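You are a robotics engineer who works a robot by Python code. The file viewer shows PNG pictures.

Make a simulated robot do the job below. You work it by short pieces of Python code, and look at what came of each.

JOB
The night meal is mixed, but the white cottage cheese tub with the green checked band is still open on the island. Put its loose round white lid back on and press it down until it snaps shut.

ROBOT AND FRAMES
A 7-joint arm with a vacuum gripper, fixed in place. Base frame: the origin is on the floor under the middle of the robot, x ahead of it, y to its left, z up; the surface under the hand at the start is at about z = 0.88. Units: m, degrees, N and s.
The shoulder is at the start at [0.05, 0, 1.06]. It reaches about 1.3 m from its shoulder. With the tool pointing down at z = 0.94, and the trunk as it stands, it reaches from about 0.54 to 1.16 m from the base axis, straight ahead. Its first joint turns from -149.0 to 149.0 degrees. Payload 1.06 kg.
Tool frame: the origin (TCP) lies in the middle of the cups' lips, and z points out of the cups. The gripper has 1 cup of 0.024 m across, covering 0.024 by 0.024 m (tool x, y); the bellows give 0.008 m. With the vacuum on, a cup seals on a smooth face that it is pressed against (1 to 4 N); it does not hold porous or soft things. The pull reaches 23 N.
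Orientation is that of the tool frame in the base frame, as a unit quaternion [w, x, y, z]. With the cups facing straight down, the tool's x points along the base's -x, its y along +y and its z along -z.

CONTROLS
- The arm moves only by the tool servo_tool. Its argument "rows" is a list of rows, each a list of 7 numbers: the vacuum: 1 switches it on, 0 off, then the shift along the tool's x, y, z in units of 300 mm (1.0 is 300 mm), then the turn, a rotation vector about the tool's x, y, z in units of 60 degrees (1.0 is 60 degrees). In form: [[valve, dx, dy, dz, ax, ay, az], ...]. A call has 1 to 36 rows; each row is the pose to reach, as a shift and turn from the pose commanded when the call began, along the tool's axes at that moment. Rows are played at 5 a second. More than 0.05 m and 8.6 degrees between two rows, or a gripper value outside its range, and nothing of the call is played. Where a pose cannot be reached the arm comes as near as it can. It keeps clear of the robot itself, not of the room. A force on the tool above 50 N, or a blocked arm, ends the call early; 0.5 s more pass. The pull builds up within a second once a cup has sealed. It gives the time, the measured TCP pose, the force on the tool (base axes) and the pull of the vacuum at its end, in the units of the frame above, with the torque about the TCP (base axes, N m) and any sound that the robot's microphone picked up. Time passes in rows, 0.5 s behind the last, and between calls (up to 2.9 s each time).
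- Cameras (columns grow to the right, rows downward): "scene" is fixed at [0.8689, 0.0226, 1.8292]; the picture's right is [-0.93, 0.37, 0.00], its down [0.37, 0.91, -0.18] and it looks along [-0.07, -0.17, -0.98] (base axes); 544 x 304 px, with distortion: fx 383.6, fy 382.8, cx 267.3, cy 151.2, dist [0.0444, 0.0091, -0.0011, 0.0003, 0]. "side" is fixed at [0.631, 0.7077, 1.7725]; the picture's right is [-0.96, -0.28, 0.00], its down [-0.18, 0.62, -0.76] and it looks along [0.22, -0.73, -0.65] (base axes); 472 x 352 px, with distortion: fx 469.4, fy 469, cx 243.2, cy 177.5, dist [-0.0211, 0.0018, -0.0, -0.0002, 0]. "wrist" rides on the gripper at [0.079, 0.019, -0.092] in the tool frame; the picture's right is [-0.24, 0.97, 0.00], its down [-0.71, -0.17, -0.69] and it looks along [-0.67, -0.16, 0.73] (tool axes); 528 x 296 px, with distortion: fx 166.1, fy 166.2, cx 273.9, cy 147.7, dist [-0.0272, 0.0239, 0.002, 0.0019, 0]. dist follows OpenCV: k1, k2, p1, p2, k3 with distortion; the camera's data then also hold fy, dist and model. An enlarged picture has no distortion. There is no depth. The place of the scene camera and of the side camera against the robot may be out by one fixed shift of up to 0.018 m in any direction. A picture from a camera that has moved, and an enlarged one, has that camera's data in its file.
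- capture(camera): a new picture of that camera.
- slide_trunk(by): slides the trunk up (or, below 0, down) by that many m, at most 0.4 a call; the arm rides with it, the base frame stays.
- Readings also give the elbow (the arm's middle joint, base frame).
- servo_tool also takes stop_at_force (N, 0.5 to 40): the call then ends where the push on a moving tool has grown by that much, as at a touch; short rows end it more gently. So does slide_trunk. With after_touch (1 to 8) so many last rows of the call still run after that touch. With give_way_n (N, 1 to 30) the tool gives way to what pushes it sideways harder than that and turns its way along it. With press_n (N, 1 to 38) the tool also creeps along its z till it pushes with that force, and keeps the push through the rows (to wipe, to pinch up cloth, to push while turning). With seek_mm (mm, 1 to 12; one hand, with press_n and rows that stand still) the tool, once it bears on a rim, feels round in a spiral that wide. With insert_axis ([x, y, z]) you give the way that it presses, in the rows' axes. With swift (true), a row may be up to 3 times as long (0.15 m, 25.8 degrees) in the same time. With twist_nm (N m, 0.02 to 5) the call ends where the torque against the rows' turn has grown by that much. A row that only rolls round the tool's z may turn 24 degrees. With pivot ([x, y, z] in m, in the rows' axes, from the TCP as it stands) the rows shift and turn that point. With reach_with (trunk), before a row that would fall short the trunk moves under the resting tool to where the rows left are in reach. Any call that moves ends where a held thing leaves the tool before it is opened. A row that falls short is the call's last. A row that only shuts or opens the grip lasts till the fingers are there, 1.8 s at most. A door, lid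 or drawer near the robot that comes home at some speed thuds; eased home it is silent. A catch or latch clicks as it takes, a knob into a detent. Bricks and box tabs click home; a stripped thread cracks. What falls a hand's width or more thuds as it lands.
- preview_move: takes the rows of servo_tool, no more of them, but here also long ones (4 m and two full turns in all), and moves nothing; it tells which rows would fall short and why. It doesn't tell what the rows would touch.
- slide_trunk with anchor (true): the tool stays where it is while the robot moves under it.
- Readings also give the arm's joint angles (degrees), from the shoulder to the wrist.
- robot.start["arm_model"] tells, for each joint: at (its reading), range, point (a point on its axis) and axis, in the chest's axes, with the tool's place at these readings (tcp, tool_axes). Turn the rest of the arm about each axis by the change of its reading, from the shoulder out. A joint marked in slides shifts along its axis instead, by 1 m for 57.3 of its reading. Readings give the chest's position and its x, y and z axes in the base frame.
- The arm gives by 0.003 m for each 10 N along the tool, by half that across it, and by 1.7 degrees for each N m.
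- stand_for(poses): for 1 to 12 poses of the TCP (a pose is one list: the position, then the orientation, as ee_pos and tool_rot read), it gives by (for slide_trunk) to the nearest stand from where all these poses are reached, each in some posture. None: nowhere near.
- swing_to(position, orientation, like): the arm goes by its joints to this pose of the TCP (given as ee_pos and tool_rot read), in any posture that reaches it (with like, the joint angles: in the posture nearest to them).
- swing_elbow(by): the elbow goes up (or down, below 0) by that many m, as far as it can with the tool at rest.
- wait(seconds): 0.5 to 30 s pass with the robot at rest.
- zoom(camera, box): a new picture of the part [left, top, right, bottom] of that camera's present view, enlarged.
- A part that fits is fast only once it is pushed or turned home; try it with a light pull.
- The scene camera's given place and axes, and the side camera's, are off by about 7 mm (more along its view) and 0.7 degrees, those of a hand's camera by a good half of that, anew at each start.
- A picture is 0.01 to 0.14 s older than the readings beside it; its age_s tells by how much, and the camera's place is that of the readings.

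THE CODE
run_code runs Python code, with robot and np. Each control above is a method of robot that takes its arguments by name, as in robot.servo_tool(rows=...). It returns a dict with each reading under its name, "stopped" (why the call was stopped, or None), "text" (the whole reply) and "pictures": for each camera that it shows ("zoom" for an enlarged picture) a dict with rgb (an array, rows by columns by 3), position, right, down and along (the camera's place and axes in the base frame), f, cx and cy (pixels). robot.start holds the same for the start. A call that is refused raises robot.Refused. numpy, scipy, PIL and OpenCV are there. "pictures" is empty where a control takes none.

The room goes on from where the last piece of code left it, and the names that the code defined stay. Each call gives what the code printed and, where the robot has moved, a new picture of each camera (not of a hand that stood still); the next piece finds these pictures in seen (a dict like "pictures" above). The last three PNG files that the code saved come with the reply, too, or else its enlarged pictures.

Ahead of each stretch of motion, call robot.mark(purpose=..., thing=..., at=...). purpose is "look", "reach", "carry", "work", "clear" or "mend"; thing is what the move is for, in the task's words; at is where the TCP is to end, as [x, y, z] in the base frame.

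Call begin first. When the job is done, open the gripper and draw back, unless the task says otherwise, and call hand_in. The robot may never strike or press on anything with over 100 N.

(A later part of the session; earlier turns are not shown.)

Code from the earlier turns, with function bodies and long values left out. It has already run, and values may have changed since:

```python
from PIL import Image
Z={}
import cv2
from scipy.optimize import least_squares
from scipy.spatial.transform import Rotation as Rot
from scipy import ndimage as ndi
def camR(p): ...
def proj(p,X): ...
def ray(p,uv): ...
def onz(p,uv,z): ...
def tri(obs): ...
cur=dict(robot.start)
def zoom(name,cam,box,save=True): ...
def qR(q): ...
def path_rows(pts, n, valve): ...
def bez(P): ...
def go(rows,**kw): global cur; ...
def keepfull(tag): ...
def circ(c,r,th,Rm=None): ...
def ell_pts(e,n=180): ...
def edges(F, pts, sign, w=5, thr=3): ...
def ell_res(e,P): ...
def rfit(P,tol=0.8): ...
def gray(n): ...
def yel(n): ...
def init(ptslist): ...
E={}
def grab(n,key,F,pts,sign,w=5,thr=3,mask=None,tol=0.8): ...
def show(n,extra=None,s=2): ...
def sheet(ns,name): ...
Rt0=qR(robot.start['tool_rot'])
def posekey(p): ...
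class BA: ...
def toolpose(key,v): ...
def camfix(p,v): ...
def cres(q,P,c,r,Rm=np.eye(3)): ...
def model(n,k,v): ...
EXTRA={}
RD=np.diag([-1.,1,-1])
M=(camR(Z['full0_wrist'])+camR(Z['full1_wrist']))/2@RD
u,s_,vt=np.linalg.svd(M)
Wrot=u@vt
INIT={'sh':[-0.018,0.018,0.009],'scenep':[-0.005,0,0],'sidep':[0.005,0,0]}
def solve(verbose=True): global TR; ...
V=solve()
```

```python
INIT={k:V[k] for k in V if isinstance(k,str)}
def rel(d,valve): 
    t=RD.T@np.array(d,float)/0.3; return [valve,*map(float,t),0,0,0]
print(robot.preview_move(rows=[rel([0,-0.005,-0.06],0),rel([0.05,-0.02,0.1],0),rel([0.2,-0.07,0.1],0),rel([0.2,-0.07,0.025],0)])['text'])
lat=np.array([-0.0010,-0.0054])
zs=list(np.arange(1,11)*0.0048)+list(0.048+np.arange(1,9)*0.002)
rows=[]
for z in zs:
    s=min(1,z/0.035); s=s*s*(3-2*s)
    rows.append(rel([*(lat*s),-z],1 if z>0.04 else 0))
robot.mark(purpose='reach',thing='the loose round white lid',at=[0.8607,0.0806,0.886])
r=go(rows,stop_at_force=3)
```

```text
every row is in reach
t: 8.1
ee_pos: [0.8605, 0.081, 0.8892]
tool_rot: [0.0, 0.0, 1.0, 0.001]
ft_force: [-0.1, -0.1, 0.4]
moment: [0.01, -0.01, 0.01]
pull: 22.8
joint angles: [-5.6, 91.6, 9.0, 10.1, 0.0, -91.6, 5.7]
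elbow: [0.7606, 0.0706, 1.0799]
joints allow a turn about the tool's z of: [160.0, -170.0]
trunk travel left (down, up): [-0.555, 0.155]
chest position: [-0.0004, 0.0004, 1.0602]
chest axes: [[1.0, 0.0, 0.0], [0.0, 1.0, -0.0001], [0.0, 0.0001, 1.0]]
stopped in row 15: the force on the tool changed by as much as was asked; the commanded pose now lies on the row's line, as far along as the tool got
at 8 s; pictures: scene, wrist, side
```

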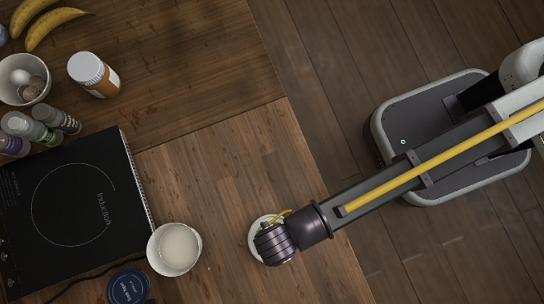

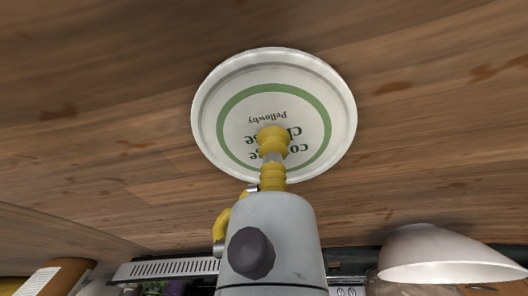

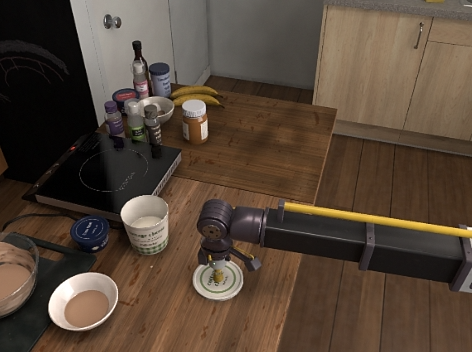

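```python
keepfull('full2')
zoom('w2_lid','wrist',[140,40,408,190])
zoom('si2_lid','side',[178,246,258,306])
TH=np.linspace(0,2*np.pi,180,endpoint=False)
def vfor(n):
    v=dict(V); key=posekey(Z[n])
    if ('e',key) not in v: v[('e',key)]=np.zeros(3); v[('er',key)]=np.zeros(3); TR[key]=qR(Z[n]['q'])
    return v
def pred(n,k):
    v=vfor(n); c,r,Rm=model(n,k,v); return proj(camfix(Z[n],v),circ(c,r,TH,Rm))
def notyel(n,d=5):
    a=Z[n]['rgb'].astype(float); m=ndi.binary_dilation((a[...,0]-a[...,2]>45)&(a[...,1]-a[...,2]>35),iterations=d)
    return lambda P: ~m[np.round(P[:,1]).astype(int),np.round(P[:,0]).astype(int)]
for n in ['w2_lid','si2_lid']:
    grab(n,'ro',gray(n),pred(n,'ro'),+1,5,thr=8,mask=notyel(n),tol=0.5); grab(n,'ri',gray(n),pred(n,'ri'),-1,5,thr=8,mask=notyel(n),tol=0.5)
c=pred('si2_lid','cup').mean(0)
grab('si2_lid','cup',yel('si2_lid'),pred('si2_lid','cup'),-1,5,mask=lambda P:P[:,1]>c[1]-8)
V=solve()
sheet(['w2_lid','si2_lid'],'a.png')
```

```text
w2_lid (296, 528, 3) 324.5 264.9 212.9
si2_lid (351, 472, 3) 2729.6 382.8 -398.8
w2_lid ro 161 [263.98 174.42] [177.35 226.94]
w2_lid ri 159 [263.96 179.28] [154.55 198.95]
si2_lid ro 153 [234.6  189.86] [170.32 210.53]
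si2_lid ri 154 [234.64 189.31] [150.21 185.64]
si2_lid cup 108 [236.7  185.83] [50.61 62.74]
   w1_lid ro mean -0.03 rms 0.10
   w1_lid ri mean -0.06 rms 0.10
   si_lid ro mean -0.03 rms 0.19
   si_lid ri mean -0.01 rms 0.19
   sc_lid ro mean 0.01 rms 0.09
   sc_lid ri mean 0.03 rms 0.09
   si_cup cup mean -0.04 rms 0.17
   sc_cup cup mean 0.03 rms 0.14
   si1_lid cup mean -0.11 rms 0.22
   w0_cup cup mean 0.02 rms 0.35
   sc_tub rim mean -0.04 rms 0.21
   si_tub rim mean 0.03 rms 0.12
   w0_tub rim mean 0.01 rms 0.24
   w2_lid ro mean 0.07 rms 0.12
   w2_lid ri mean 0.03 rms 0.08
   si2_lid ro mean 0.00 rms 0.20
   si2_lid ri mean 0.02 rms 0.19
   si2_lid cup mean 0.11 rms 0.20
cost 17.170217436143975
sh [-0.0061  0.0072  0.0019] [0.005  0.0048 0.0047]
scenep [-0.0014  0.0012  0.0004] [0.0052 0.0051 0.0045]
scener [ 0.0087  0.0048 -0.0035] [0.0044 0.0048 0.0035]
sidep [-0.0016  0.0023  0.0005] [0.0049 0.0049 0.0046]
sider [-0.0025  0.0067 -0.0079] [0.0018 0.0019 0.0021]
wp [-0.0021  0.0009 -0.0003] [0.0003 0.0002 0.001 ]
wr [ 0.0069 -0.0043  0.0044] [0.0015 0.0019 0.0024]
('e', [0.8605, 0.081, 0.8892]) [-0.0003 -0.0001  0.0005] [0.0005 0.0005 0.0005]
('er', [0.8605, 0.081, 0.8892]) [-0.0002 -0.0003 -0.    ] [0.001 0.001 0.001]
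('e', [0.8619, 0.0861, 0.9435]) [ 0.0001  0.0001 -0.0005] [0.0005 0.0005 0.0005]
('er', [0.8619, 0.0861, 0.9435]) [ 0.0002 -0.0002  0.    ] [0.0009 0.001  0.001 ]
('e', [0.8735, -0.3449, 1.1511]) [ 0.0002 -0.0001 -0.0001] [0.0007 0.0007 0.0006]
('er', [0.8735, -0.3449, 1.1511]) [-0.0002  0.0002 -0.0001] [0.0009 0.001  0.001 ]
lid [0.8611 0.0808 0.8878] [0.0005 0.0005 0.0011]
tub [1.0635 0.0152 0.9885] [0.0006 0.0008 0.0012]
ro [0.0419] [0.0001]
ri [0.037] [0.0001]
tr [0.0556] [0.0001]
cupr [0.0125] [0.]
cupz [0.0001] [0.0009]
held [0. 0. 0.] [0.01 0.01 0.01]
heldr [0. 0.] [0.03 0.03]
wall [0.001] [0.001]
at 8 s; pictures: w2_lid.png, si2_lid.png, a.png
```

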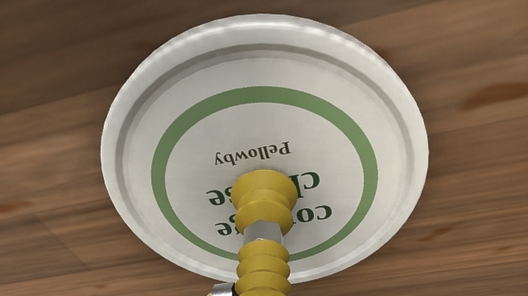

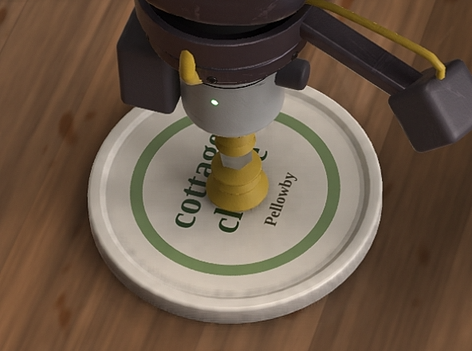

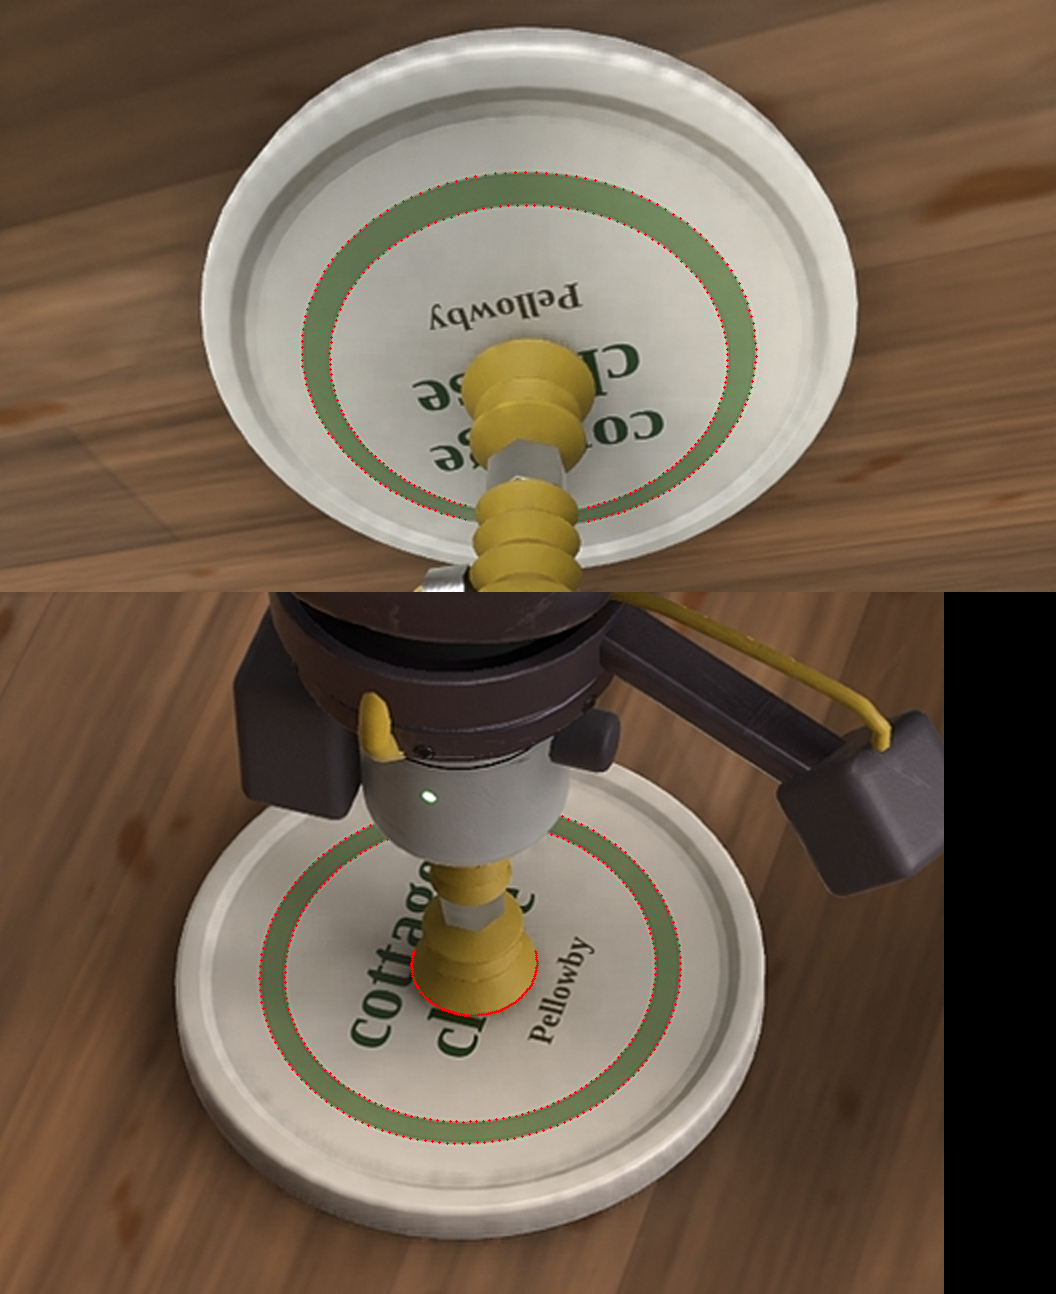

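```python
INIT={k:V[k] for k in V if isinstance(k,str)}
tgt=[1.0627,0.0153,1.04]
B=bez([cur['ee_pos'],[0.8605,0.081,1.06],[0.96,0.048,1.09],tgt])
for s in np.linspace(0,1,200):
    p=B(s)
    if np.linalg.norm(p[:2]-V['tub'][:2])<0.13: assert p[2]>1.025,(s,p)
rows=path_rows(B,16,1)
print(np.max(np.linalg.norm(np.diff(np.array(rows)[:,1:4],axis=0),axis=1))*.3, robot.preview_move(rows=rows)['text'])
robot.mark(purpose='carry',thing='the lid, to the cottage cheese tub',at=tgt)
r=go(rows)
```

```text
0.028165496150617867 every row is in reach
t: 11.5
ee_pos: [1.0621, 0.0138, 1.0393]
tool_rot: [0.0, 0.0, 1.0, 0.001]
ft_force: [-0.9, 0.2, -1.1]
moment: [0.01, 0.01, 0.01]
pull: 23.3
joint angles: [-0.8, 99.7, 15.2, 16.2, 0.0, -99.8, 0.8]
elbow: [0.964, 0.0152, 1.2161]
joints allow a turn about the tool's z of: [170.0, -170.0]
trunk travel left (down, up): [-0.555, 0.155]
chest position: [-0.0003, 0.0003, 1.0602]
chest axes: [[1.0, 0.0, -0.0001], [0.0, 1.0, 0.0], [0.0001, 0.0, 1.0]]
at 12 s; pictures: scene, wrist, side
```

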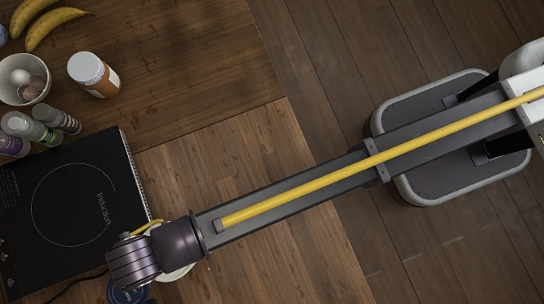

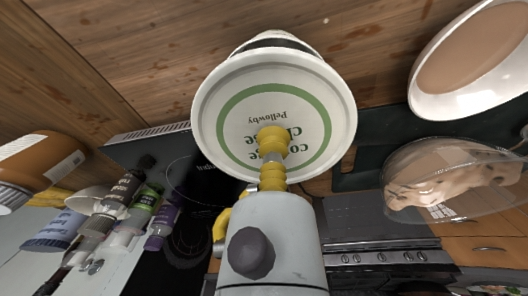

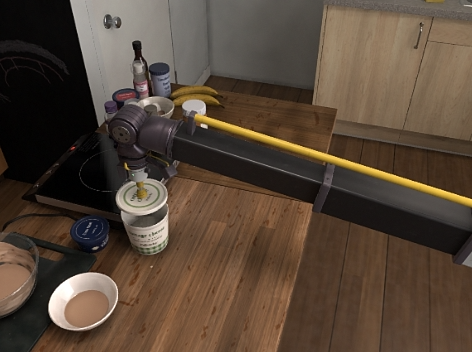

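```python
keepfull('full3')
zoom('w3_lid','wrist',[140,20,408,190],False)
zoom('w3_rim','wrist',[218,15,330,77],False)
zoom('si3','side',[88,174,200,258],False)
zoom('si3b','side',[103,174,182,233],False)
for n in ['w3_lid','si3b']:
    V['held']=np.array([-0.0008,0,0.0018])
    grab(n,'hro',gray(n),pred(n,'hro'),+1,5,thr=8,mask=notyel(n),tol=0.5); grab(n,'hri',gray(n),pred(n,'hri'),-1,5,thr=8,mask=notyel(n),tol=0.5)
c=pred('si3b','cup').mean(0)
grab('si3b','cup',yel('si3b'),pred('si3b','cup'),-1,5,mask=lambda P:P[:,1]>c[1]-6)
Image.fromarray(np.vstack([show('w3_lid'),show('w3_rim',pred('w3_rim','rim'))])).save('a.png')
Image.fromarray(np.vstack([show('si3'),show('si3b',pred('si3b','rim'))])).save('b.png')
```

```text
w3_lid (296, 528, 3) 286.6 264.8 222.9
w3_rim (296, 528, 3) 774.9 264.6 627.5
si3 (351, 472, 3) 1954.4 649.9 14.4
si3b (351, 472, 3) 2783.4 834.0 20.6
w3_lid hro 160 [263.92 188.94] [156.68 200.49]
w3_lid hri 158 [263.91 193.22] [136.57 175.79]
si3b hro 166 [230.08 126.79] [143.17 220.68]
si3b hri 163 [230.19 126.3 ] [126.24 194.61]
si3b cup 105 [232.21 122.64] [41.97 65.68]
at 12 s; pictures: a.png, b.png
```

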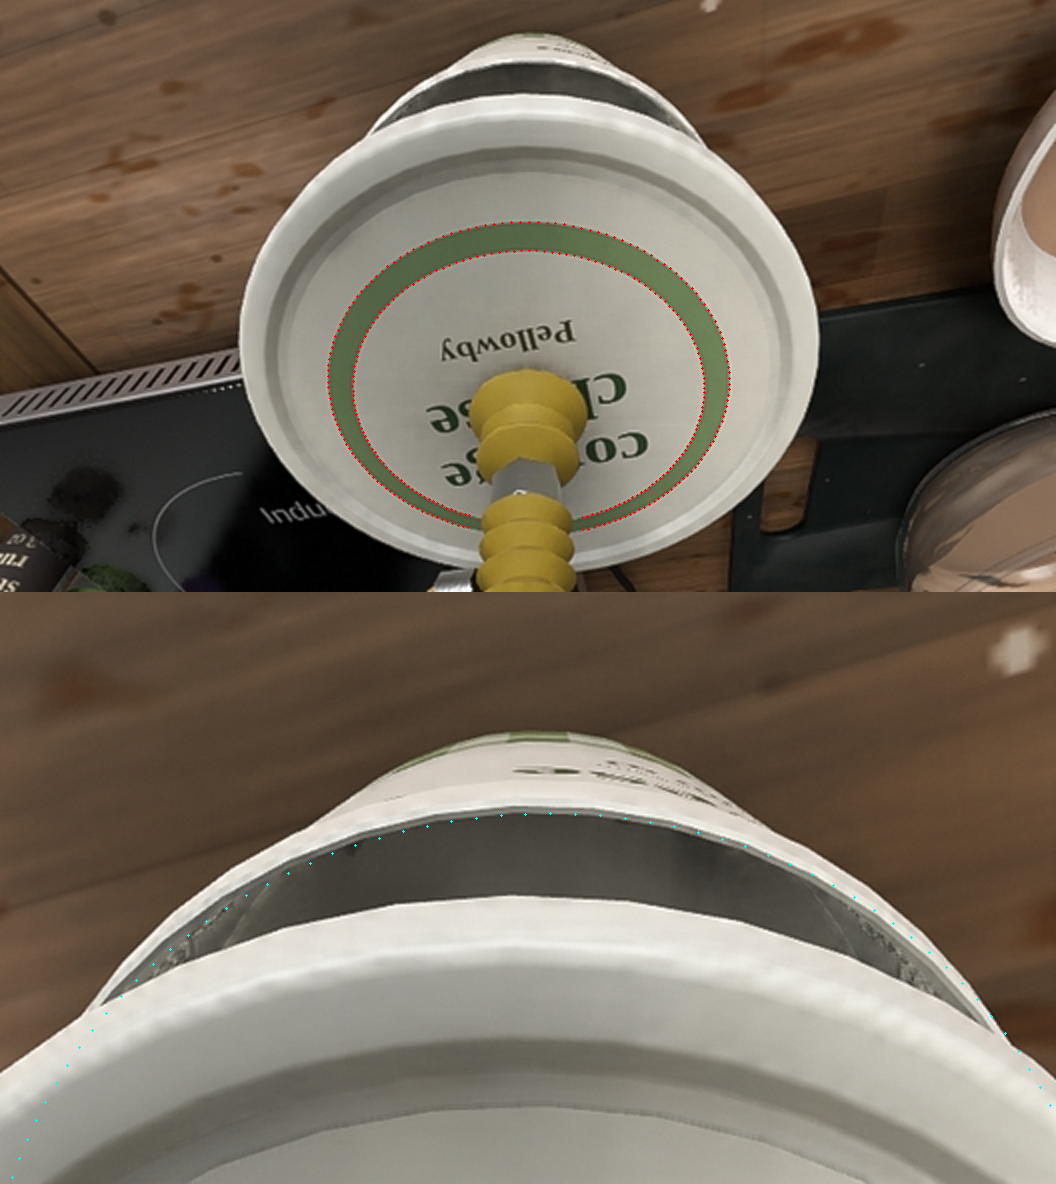

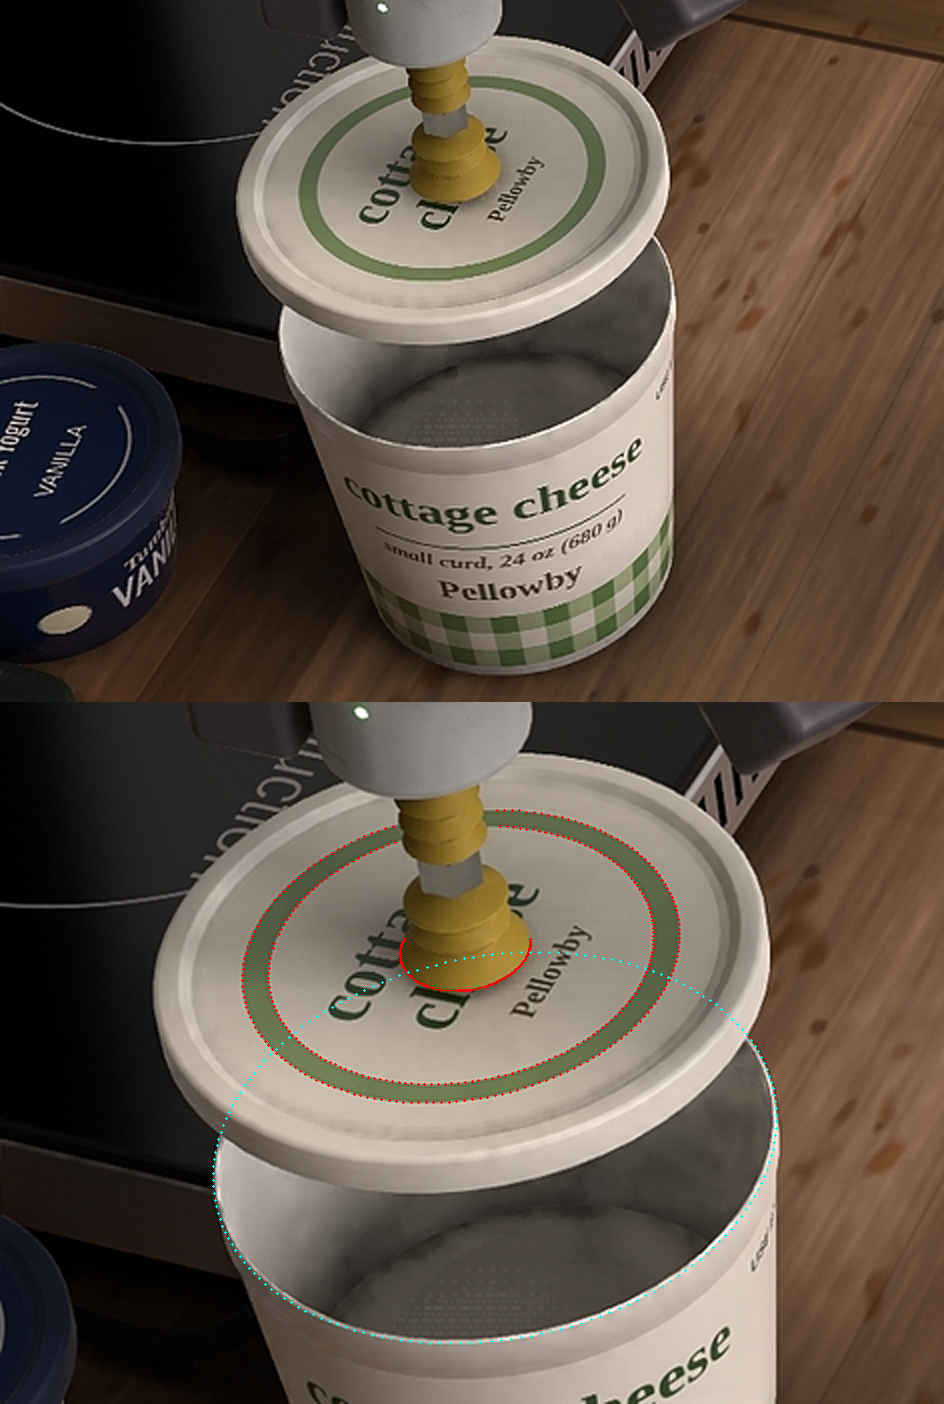

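```python
g=gray('w3_rim')
v=vfor('w3_rim'); q=camfix(Z['w3_rim'],v)
TH2=np.linspace(0,2*np.pi,720,endpoint=False)
pp=proj(q,circ(V['tub']+[-0.001,-0.001,0],V['tr'][0],TH2))
P=edges(g,pp,-1,9,15); P=P[(P[:,1]<205)&(((P[:,0]>55)&(P[:,0]<145))|((P[:,0]>395)&(P[:,0]<490)))]
E[('w3_rim','rim')]=P
pp=proj(q,circ(V['tub']+[-0.001,-0.001,0],V['tr'][0]-0.001,TH2))
P=edges(g,pp,+1,7,10); P=P[(P[:,1]<190)&(P[:,0]>70)&(P[:,0]<470)]
E[('w3_rim','rimi')]=P
INIT['held']=[-0.0008,0,0.0018]
V=solve()
c,_,Rm=model('w3_lid','hro',V); print('lid now',c,Rm[:,2],'delta',V['tub']-c)
Image.fromarray(show('w3_rim',pred('w3_rim','rim'))).save('a.png')
```

```text
w1_lid ro mean -0.03 rms 0.11
   w1_lid ri mean -0.06 rms 0.11
   si_lid ro mean -0.02 rms 0.24
   si_lid ri mean 0.00 rms 0.23
   sc_lid ro mean -0.02 rms 0.09
   sc_lid ri mean 0.01 rms 0.09
   si_cup cup mean -0.03 rms 0.15
   sc_cup cup mean 0.01 rms 0.14
   si1_lid cup mean -0.20 rms 0.26
   w0_cup cup mean 0.02 rms 0.34
   sc_tub rim mean 0.01 rms 0.22
   si_tub rim mean -0.05 rms 0.21
   w0_tub rim mean 0.01 rms 0.25
   w2_lid ro mean 0.08 rms 0.15
   w2_lid ri mean 0.04 rms 0.10
   si2_lid ro mean -0.01 rms 0.22
   si2_lid ri mean 0.02 rms 0.21
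   si2_lid cup mean 0.11 rms 0.18
   w3_lid hro mean -0.03 rms 0.09
   w3_lid hri mean 0.01 rms 0.07
   si3b hro mean 0.02 rms 0.11
   si3b hri mean -0.00 rms 0.10
   si3b cup mean 0.13 rms 0.37
   w3_rim rim mean 0.03 rms 1.20
   w3_rim rimi mean -0.01 rms 0.55
cost 81.2762896787839
sh [-0.0041  0.0049  0.0013] [0.0047 0.0047 0.0047]
scenep [-0.0029 -0.0008 -0.0009] [0.005  0.005  0.0045]
scener [ 0.0131  0.0059 -0.0033] [0.0041 0.0039 0.0028]
sidep [0.0009 0.0032 0.0016] [0.0048 0.0048 0.0045]
sider [-0.0016  0.0107 -0.0096] [0.0016 0.0016 0.0018]
wp [-0.0024  0.0009 -0.0003] [0.0002 0.0002 0.001 ]
wr [ 0.0074 -0.0027  0.0049] [0.0014 0.0017 0.0021]
('e', [0.8605, 0.081, 0.8892]) [-0.0008 -0.0003  0.0006] [0.0004 0.0004 0.0005]
('er', [0.8605, 0.081, 0.8892]) [-0.0001 -0.0004 -0.    ] [0.001 0.001 0.001]
('e', [0.8619, 0.0861, 0.9435]) [-0.0002 -0.0001 -0.0005] [0.0004 0.0004 0.0004]
('er', [0.8619, 0.0861, 0.9435]) [ 0.0004  0.0003 -0.    ] [0.0009 0.001  0.001 ]
('e', [0.8735, -0.3449, 1.1511]) [ 0.0001  0.0002 -0.0007] [0.0006 0.0006 0.0006]
('er', [0.8735, -0.3449, 1.1511]) [-0.0005  0.0005 -0.0001] [0.0009 0.001  0.001 ]
('e', [1.0621, 0.0138, 1.0393]) [0.0009 0.0002 0.0005] [0.0005 0.0005 0.0005]
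('er', [1.0621, 0.0138, 1.0393]) [ 0.0001 -0.0005 -0.    ] [0.001  0.0009 0.001 ]
lid [0.8606 0.0806 0.8879] [0.0004 0.0004 0.0011]
tub [1.0629 0.0147 0.9875] [0.0005 0.0005 0.0011]
ro [0.0418] [0.0001]
ri [0.0369] [0.0001]
tr [0.0556] [0.0001]
cupr [0.0125] [0.]
cupz [0.] [0.0009]
held [-0.0008 -0.0001  0.0018] [0.0001 0.0001 0.001 ]
heldr [0.0011 0.0037] [0.0024 0.0026]
wall [0.0012] [0.]
lid now [1.06389555 0.01386654 1.0380138 ] [-4.05335778e-03  3.99068279e-04 -9.99991705e-01] delta [-0.00104234  0.00080425 -0.05056105]
at 12 s; pictures: a.png
```

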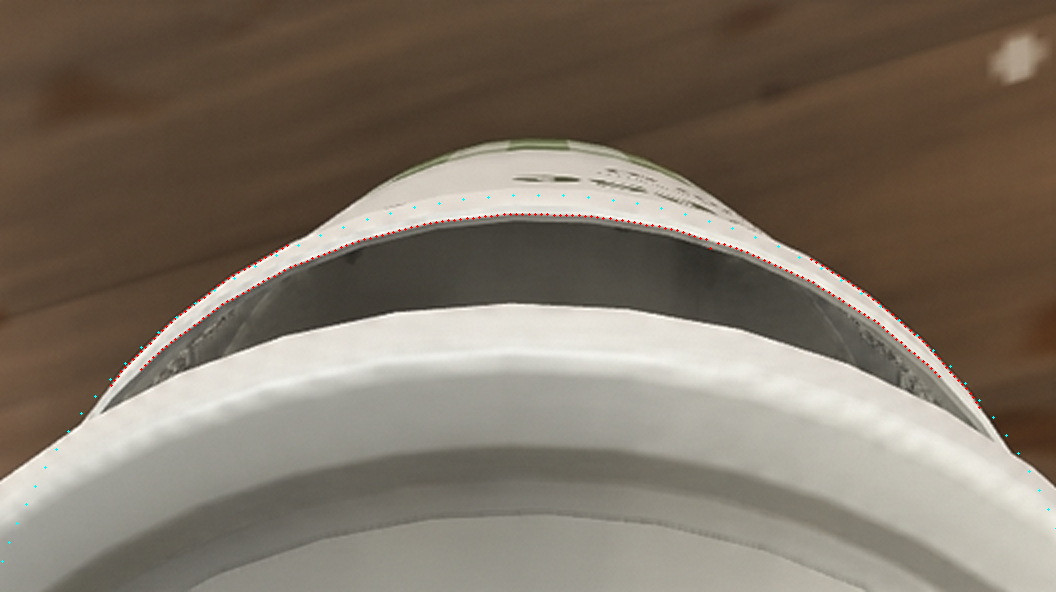

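```python
E[('w3_rim','band')]=E.pop(('w3_rim','rim'))
EXTRA['band']=[0.0556,-0.004]
INIT={k:V[k] for k in V if isinstance(k,str)}
V=solve()
c,_,Rm=model('w3_lid','hro',V); print('lid now',c,Rm[:,2],'delta',V['tub']-c)
# is the ring concentric with the lid's outline? (overhead view)
P=edges(gray('sc_lid'),ell_pts(((272.5,154.5),(188,193),0)),-1,4,5); e,P=rfit(P)
q=camfix(Z['sc_lid'],V)
for z in [0.880,0.884,0.888]:
    X=onz(q,P,z)[:,:2]; s=least_squares(lambda a:np.linalg.norm(X-a[:2],axis=1)-a[2],[.86,.08,.06]); print(z,s.x,s.x[:2]-V['lid'][:2])
```

```text
w1_lid ro mean -0.03 rms 0.09
   w1_lid ri mean -0.06 rms 0.09
   si_lid ro mean -0.02 rms 0.19
   si_lid ri mean 0.00 rms 0.20
   sc_lid ro mean -0.02 rms 0.09
   sc_lid ri mean 0.01 rms 0.08
   si_cup cup mean -0.02 rms 0.17
   sc_cup cup mean 0.04 rms 0.13
   si1_lid cup mean -0.11 rms 0.22
   w0_cup cup mean -0.01 rms 0.36
   sc_tub rim mean -0.06 rms 0.20
   si_tub rim mean 0.04 rms 0.12
   w0_tub rim mean 0.01 rms 0.25
   w2_lid ro mean 0.06 rms 0.12
   w2_lid ri mean 0.03 rms 0.08
   si2_lid ro mean 0.02 rms 0.20
   si2_lid ri mean 0.04 rms 0.19
   si2_lid cup mean 0.09 rms 0.18
   w3_lid hro mean -0.03 rms 0.12
   w3_lid hri mean 0.01 rms 0.10
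   si3b hro mean 0.02 rms 0.13
   si3b hri mean -0.01 rms 0.13
   si3b cup mean 0.11 rms 0.25
   w3_rim rimi mean -0.00 rms 0.38
   w3_rim band mean -0.00 rms 0.18
cost 27.39773431628218
sh [-0.0051  0.0064  0.0004] [0.0048 0.0048 0.0047]
scenep [-0.0004  0.0007  0.0006] [0.005  0.0051 0.0045]
scener [ 0.0098  0.0073 -0.0049] [0.0043 0.004  0.0029]
sidep [-0.002   0.0024 -0.0004] [0.0049 0.0048 0.0046]
sider [-0.0035  0.0068 -0.0082] [0.0016 0.0016 0.0018]
wp [-0.0022  0.001  -0.0003] [0.0002 0.0002 0.001 ]
wr [ 0.0077 -0.0043  0.0047] [0.0014 0.0018 0.0021]
('e', [0.8605, 0.081, 0.8892]) [-0.0006 -0.0003  0.0005] [0.0004 0.0004 0.0005]
('er', [0.8605, 0.081, 0.8892]) [-0.0001 -0.0003 -0.    ] [0.001 0.001 0.001]
('e', [0.8619, 0.0861, 0.9435]) [-0.0001 -0.0001 -0.0006] [0.0004 0.0004 0.0004]
('er', [0.8619, 0.0861, 0.9435]) [ 0.0002 -0.0001  0.    ] [0.0009 0.001  0.001 ]
('e', [0.8735, -0.3449, 1.1511]) [ 0.      0.0001 -0.0006] [0.0006 0.0006 0.0006]
('er', [0.8735, -0.3449, 1.1511]) [-0.0002  0.0003 -0.0001] [0.0009 0.001  0.001 ]
('e', [1.0621, 0.0138, 1.0393]) [0.0007 0.0002 0.0007] [0.0005 0.0005 0.0005]
('er', [1.0621, 0.0138, 1.0393]) [-0.0001 -0.0001  0.    ] [0.001 0.001 0.001]
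lid [0.8608 0.0805 0.8878] [0.0004 0.0004 0.0011]
tub [1.0632 0.0146 0.9879] [0.0005 0.0005 0.0011]
ro [0.0419] [0.0001]
ri [0.0369] [0.0001]
tr [0.0555] [0.0001]
cupr [0.0125] [0.]
cupz [0.] [0.0009]
held [-0.0009 -0.0001  0.0018] [0.0001 0.0001 0.001 ]
heldr [0.0021 0.0003] [0.0024 0.0026]
wall [0.0006] [0.0002]
band [ 0.0555 -0.007 ] [0.0002 0.0007]
lid now [1.06374166 0.01391688 1.03818868] [-1.10944491e-03 -8.59852016e-04 -9.99999015e-01] delta [-0.00058551  0.00070252 -0.05024936]
0.88 [0.86061573 0.08097771 0.05905562] [-0.00020063  0.0004333 ]
0.884 [0.86062734 0.08076204 0.058807  ] [-0.00018902  0.00021762]
0.888 [0.86063896 0.08054637 0.05855839] [-1.77406661e-04  1.95267243e-06]
at 12 s; pictures: none, as the robot has not moved
```

```python
INIT={k:V[k] for k in V if isinstance(k,str)}
lat=np.array([-0.0005,0.0007])
zs=list(np.arange(1,8)*0.0048)+list(0.0336+np.arange(1,12)*0.002)
rows=[]
for z in zs:
    s=min(1,z/0.025); s=s*s*(3-2*s)
    rows.append(rel([*(lat*s),-z],1))
robot.mark(purpose='carry',thing='the lid, onto the cottage cheese tub',at=[1.0618,0.0146,0.994])
r=go(rows,stop_at_force=4)
keepfull('full4')
zoom('w4_lid','wrist',[140,40,408,190])
zoom('si4','side',[103,184,182,243])
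```

```text
t: 15.3
ee_pos: [1.0618, 0.0148, 0.9939]
tool_rot: [0.0, 0.0, 1.0, 0.001]
ft_force: [0.1, 0.5, -0.1]
moment: [0.01, -0.03, 0.03]
pull: 22.7
joint angles: [-0.8, 97.1, 15.0, 16.0, 0.0, -97.1, 0.9]
elbow: [0.9631, 0.0119, 1.1725]
joints allow a turn about the tool's z of: [170.0, -170.0]
trunk travel left (down, up): [-0.555, 0.155]
chest position: [-0.0004, 0.0003, 1.0601]
chest axes: [[1.0, 0.0, 0.0], [0.0, 1.0, -0.0001], [0.0, 0.0001, 1.0]]
stopped in row 17: the force on the tool changed by as much as was asked; the commanded pose now lies on the row's line, as far along as the tool got
w4_lid (296, 528, 3) 324.5 264.9 212.9
si4 (351, 472, 3) 2779.5 833.2 -38.5
at 15 s; pictures: scene, wrist, side, w4_lid.png, si4.png
```

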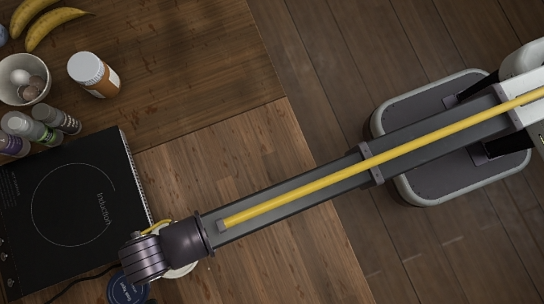

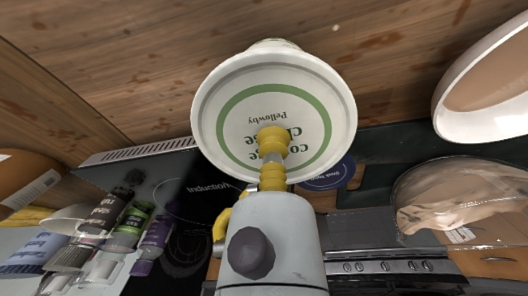

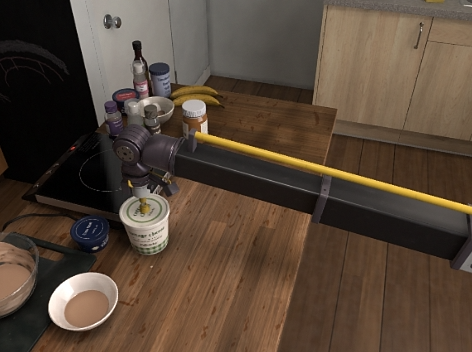

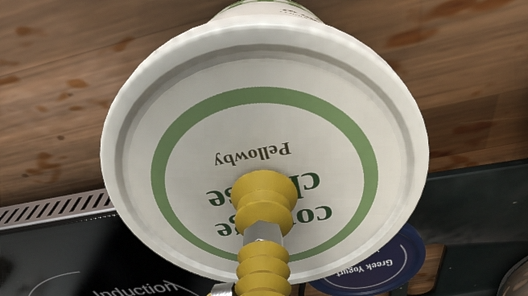

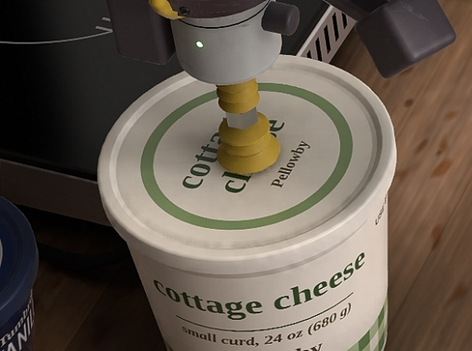

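```python
robot.mark(purpose='work',thing='press the lid down until it snaps shut',at=[1.0618,0.0148,0.990])
r=go([[1,0,0,0,0,0,0]]*9,press_n=25)
zoom('w5_lid','wrist',[140,40,408,190])
zoom('si5','side',[103,184,182,243])
```

```text
t: 17.4
ee_pos: [1.0609, 0.0148, 0.9843]
tool_rot: [0.002, 0.0, 1.0, 0.0]
ft_force: [2.6, 0.2, 21.0]
mean force: [2.44, -0.22, 17.06]
moment: [0.02, 0.05, -0.03]
pull: 23.0
joint angles: [-0.8, 96.5, 15.0, 15.9, 0.0, -96.3, 0.9]
elbow: [0.9617, 0.0136, 1.1626]
joints allow a turn about the tool's z of: [170.0, -170.0]
trunk travel left (down, up): [-0.555, 0.155]
chest position: [-0.0027, -0.0001, 1.0607]
chest axes: [[1.0, 0.0, 0.0019], [0.0, 1.0, 0.0], [-0.0019, 0.0, 1.0]]
heard: snap
w5_lid (296, 528, 3) 324.5 264.9 212.9
si5 (351, 472, 3) 2779.5 833.2 -38.5
at 17 s; pictures: scene, wrist, side, w5_lid.png, si5.png
```

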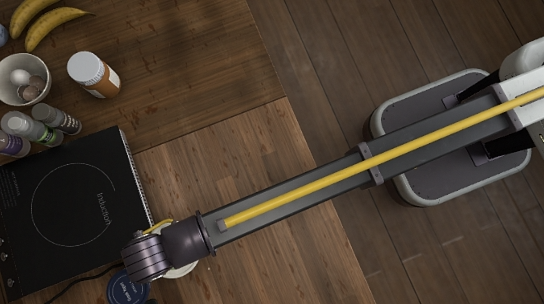

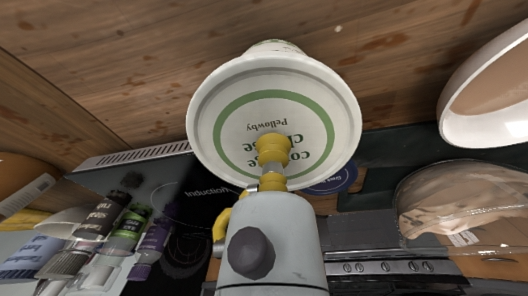

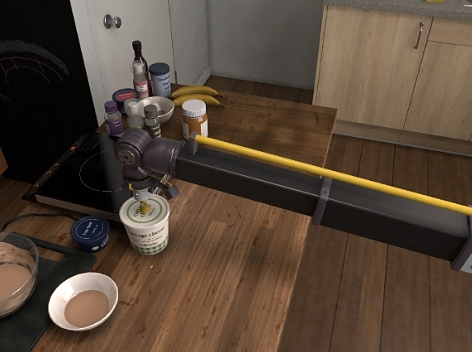

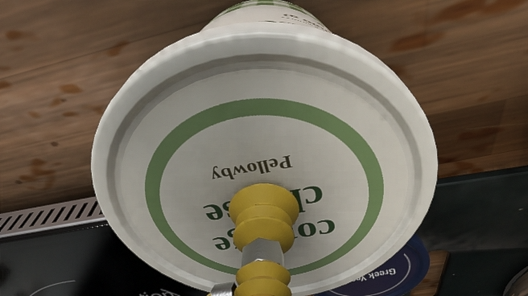

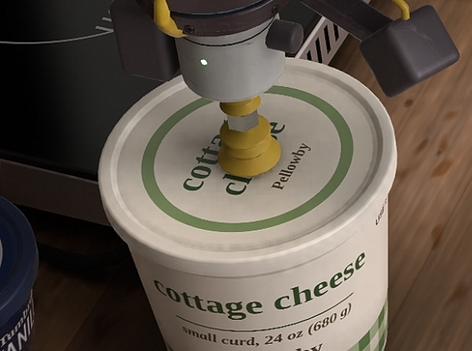

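```python
def ringpose(n,c0):
    q=camfix(Z[n],vfor(n)); D=[]
    for k,sg in(('ro',1),('ri',-1)):
        P=edges(gray(n),proj(q,circ(c0,V[k][0],TH)),sg,5,8); P=P[notyel(n)(P)]; e,P=rfit(P,0.5); D.append((q,P,V[k][0]))
    return D
def fitring(D,c0,fixxy=True):
    def f(a):
        Rm=Rot.from_rotvec([a[3],a[4],0]).as_matrix()
        return np.concatenate([cres(q,P,a[:3],r,Rm) for q,P,r in D]+([(a[:2]-c0[:2])/0.0001] if fixxy else []))
    s=least_squares(f,[*c0,0,0],x_scale=0.001); return np.round(s.x[:3],4),np.round(np.degrees(s.x[3:]),2)
for n,z in(('si4',0.9925),('si5',0.990)):
    c0=np.array([*V['tub'][:2],z]); print(n,fitring(ringpose(n,c0),c0))
print(V['tub'])
zoom('si5base','side',[108,205,187,264])
```

```text
si4 (array([1.0633, 0.0147, 0.9911]), array([-0.03,  0.02]))
si5 (array([1.0632, 0.0146, 0.9898]), array([-0.03, -0.07]))
[1.06315615 0.0146194  0.98793932]
si5base (351, 472, 3) 2779.5 803.7 -163.0
at 17 s; pictures: si5base.png
```

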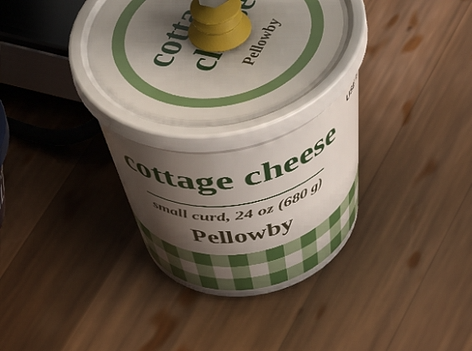

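```python
robot.mark(purpose='work',thing='light pull on the lid to check that it holds',at=[1.0618,0.0148,0.9935])
rows=[rel([0,0,z],1) for z in (0.003,0.007,0.0105,0.013,0.0145,0.0145,0.0145,0.0145)]
r=go(rows)
zoom('si6','side',[103,184,182,243])
zoom('si6base','side',[108,205,187,264])
c0=np.array([*V['tub'][:2],0.991]); print(fitring(ringpose('si6',c0),c0))
def shift(a,b,box):
    x0,y0,x1,y1=box; A=gray(a)[y0:y1,x0:x1].astype(np.float32); B_=gray(b)[y0:y1,x0:x1].astype(np.float32)
    return cv2.phaseCorrelate(A,B_,cv2.createHanningWindow(A.shape[::-1],cv2.CV_32F))
print('tub shift px',shift('si5base','si6base',(150,160,330,280)))
```

```text
t: 19.0
ee_pos: [1.0607, 0.0162, 0.9864]
tool_rot: [0.0, 0.0, 1.0, 0.0]
ft_force: [-0.4, 0.2, -3.4]
mean force: [-0.09, 0.02, -2.98]
moment: [0.02, 0.0, -0.01]
pull: 22.9
joint angles: [-0.9, 96.7, 14.9, 15.9, 0.0, -96.7, 0.9]
elbow: [0.9616, 0.0146, 1.1653]
joints allow a turn about the tool's z of: [170.0, -170.0]
trunk travel left (down, up): [-0.555, 0.155]
chest position: [-0.0001, -0.0001, 1.0604]
chest axes: [[1.0, 0.0001, -0.0003], [-0.0001, 1.0, -0.0001], [0.0003, 0.0001, 1.0]]
si6 (351, 472, 3) 2779.5 833.2 -38.5
si6base (351, 472, 3) 2779.5 803.7 -163.0
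(array([1.0631, 0.0146, 0.9901]), array([-0.11, -0.01]))
tub shift px ((0.24079027141270615, -0.09122806971256381), 0.9746006697195547)
at 19 s; pictures: scene, wrist, side, si6.png, si6base.png
```

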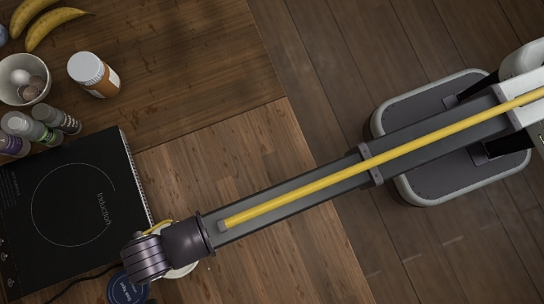

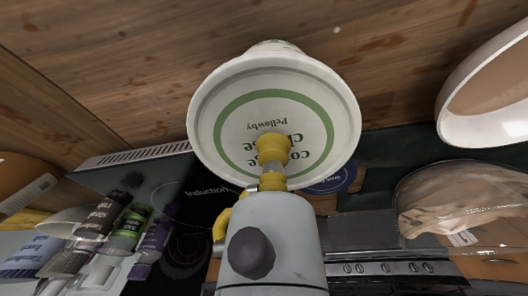

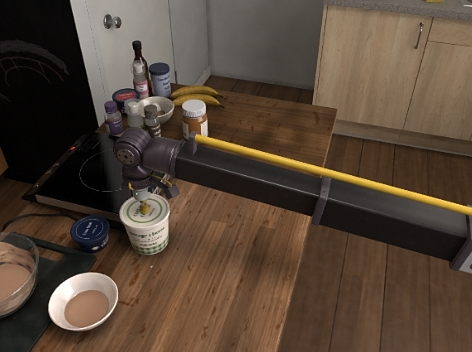

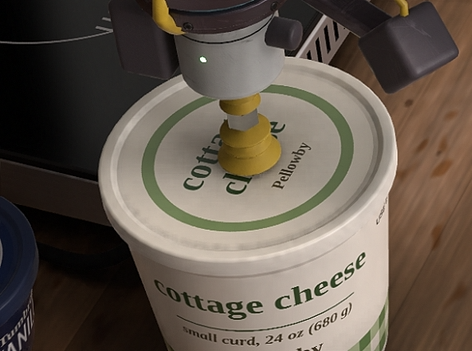

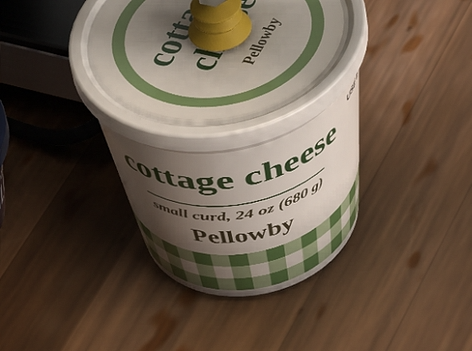

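```python
p=np.array(cur['ee_pos']); tgt=p+[-0.09,-0.05,0.16]
rows=[[0,0,0,0,0,0,0]]*4+path_rows(bez([p,p+[0,0,0.07],p+[0,0,0.12],tgt]),12,0)
print(robot.preview_move(rows=rows)['text'])
robot.mark(purpose='clear',thing='the closed cottage cheese tub',at=[float(a) for a in tgt])
r=go(rows)
zoom('si7','side',[103,184,182,243])
zoom('si7base','side',[108,205,187,264])
zoom('w7','wrist',[200,60,380,160])
c0=np.array([*V['tub'][:2],0.990]); print(fitring(ringpose('si7',c0),c0))
print('two views',fitring(ringpose('si7',c0)+ringpose('w7',c0),c0,False))
print('tub shift px',shift('si5base','si7base',(150,160,330,280)))
```

```text
every row is in reach
t: 23.4
ee_pos: [0.9705, -0.0345, 1.1479]
tool_rot: [0.0, 0.0, 1.0, 0.0]
ft_force: [-0.2, 0.1, 0.2]
moment: [-0.01, -0.03, -0.01]
pull: 0.1
joint angles: [2.2, 106.9, 13.4, 14.3, 0.0, -106.9, -2.2]
elbow: [0.8758, -0.0309, 1.3113]
joints allow a turn about the tool's z of: [170.0, -170.0]
trunk travel left (down, up): [-0.555, 0.155]
chest position: [-0.0004, -0.0002, 1.0604]
chest axes: [[1.0, 0.0, 0.0], [0.0, 1.0, 0.0], [0.0, 0.0, 1.0]]
si7 (351, 472, 3) 2779.5 833.2 -38.5
si7base (351, 472, 3) 2779.5 803.7 -163.0
w7 (296, 528, 3) 483.0 217.7 259.3
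(array([1.0631, 0.0146, 0.9889]), array([-0.11, -0.02]))
two views (array([1.0619, 0.0157, 0.99  ]), array([ 0.06, -0.07]))
tub shift px ((0.8435724116786076, 1.937803178771098), 0.9736426653685393)
at 23 s; pictures: scene, wrist, side, si7.png, si7base.png, w7.png
```

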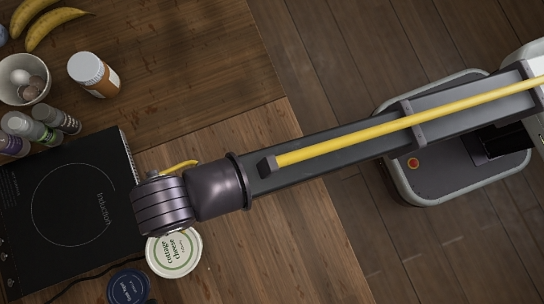

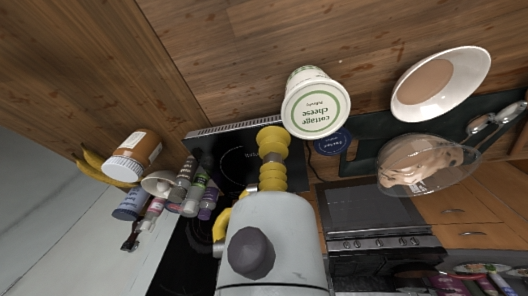

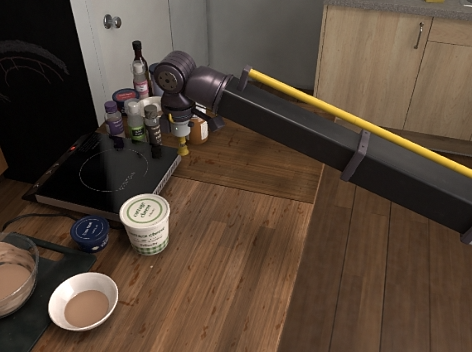

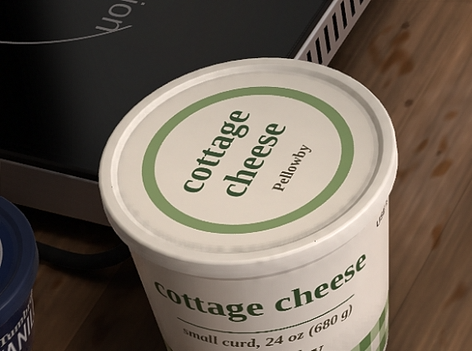

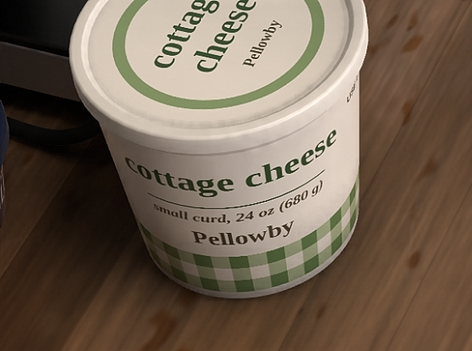

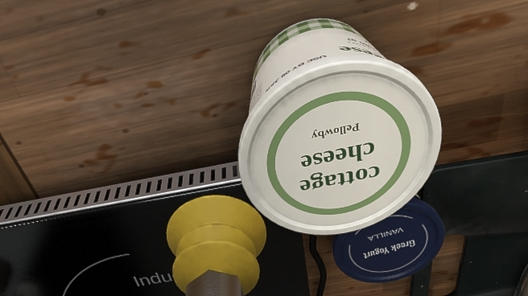

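Request:
hand_in()

```text
Handed in.
```

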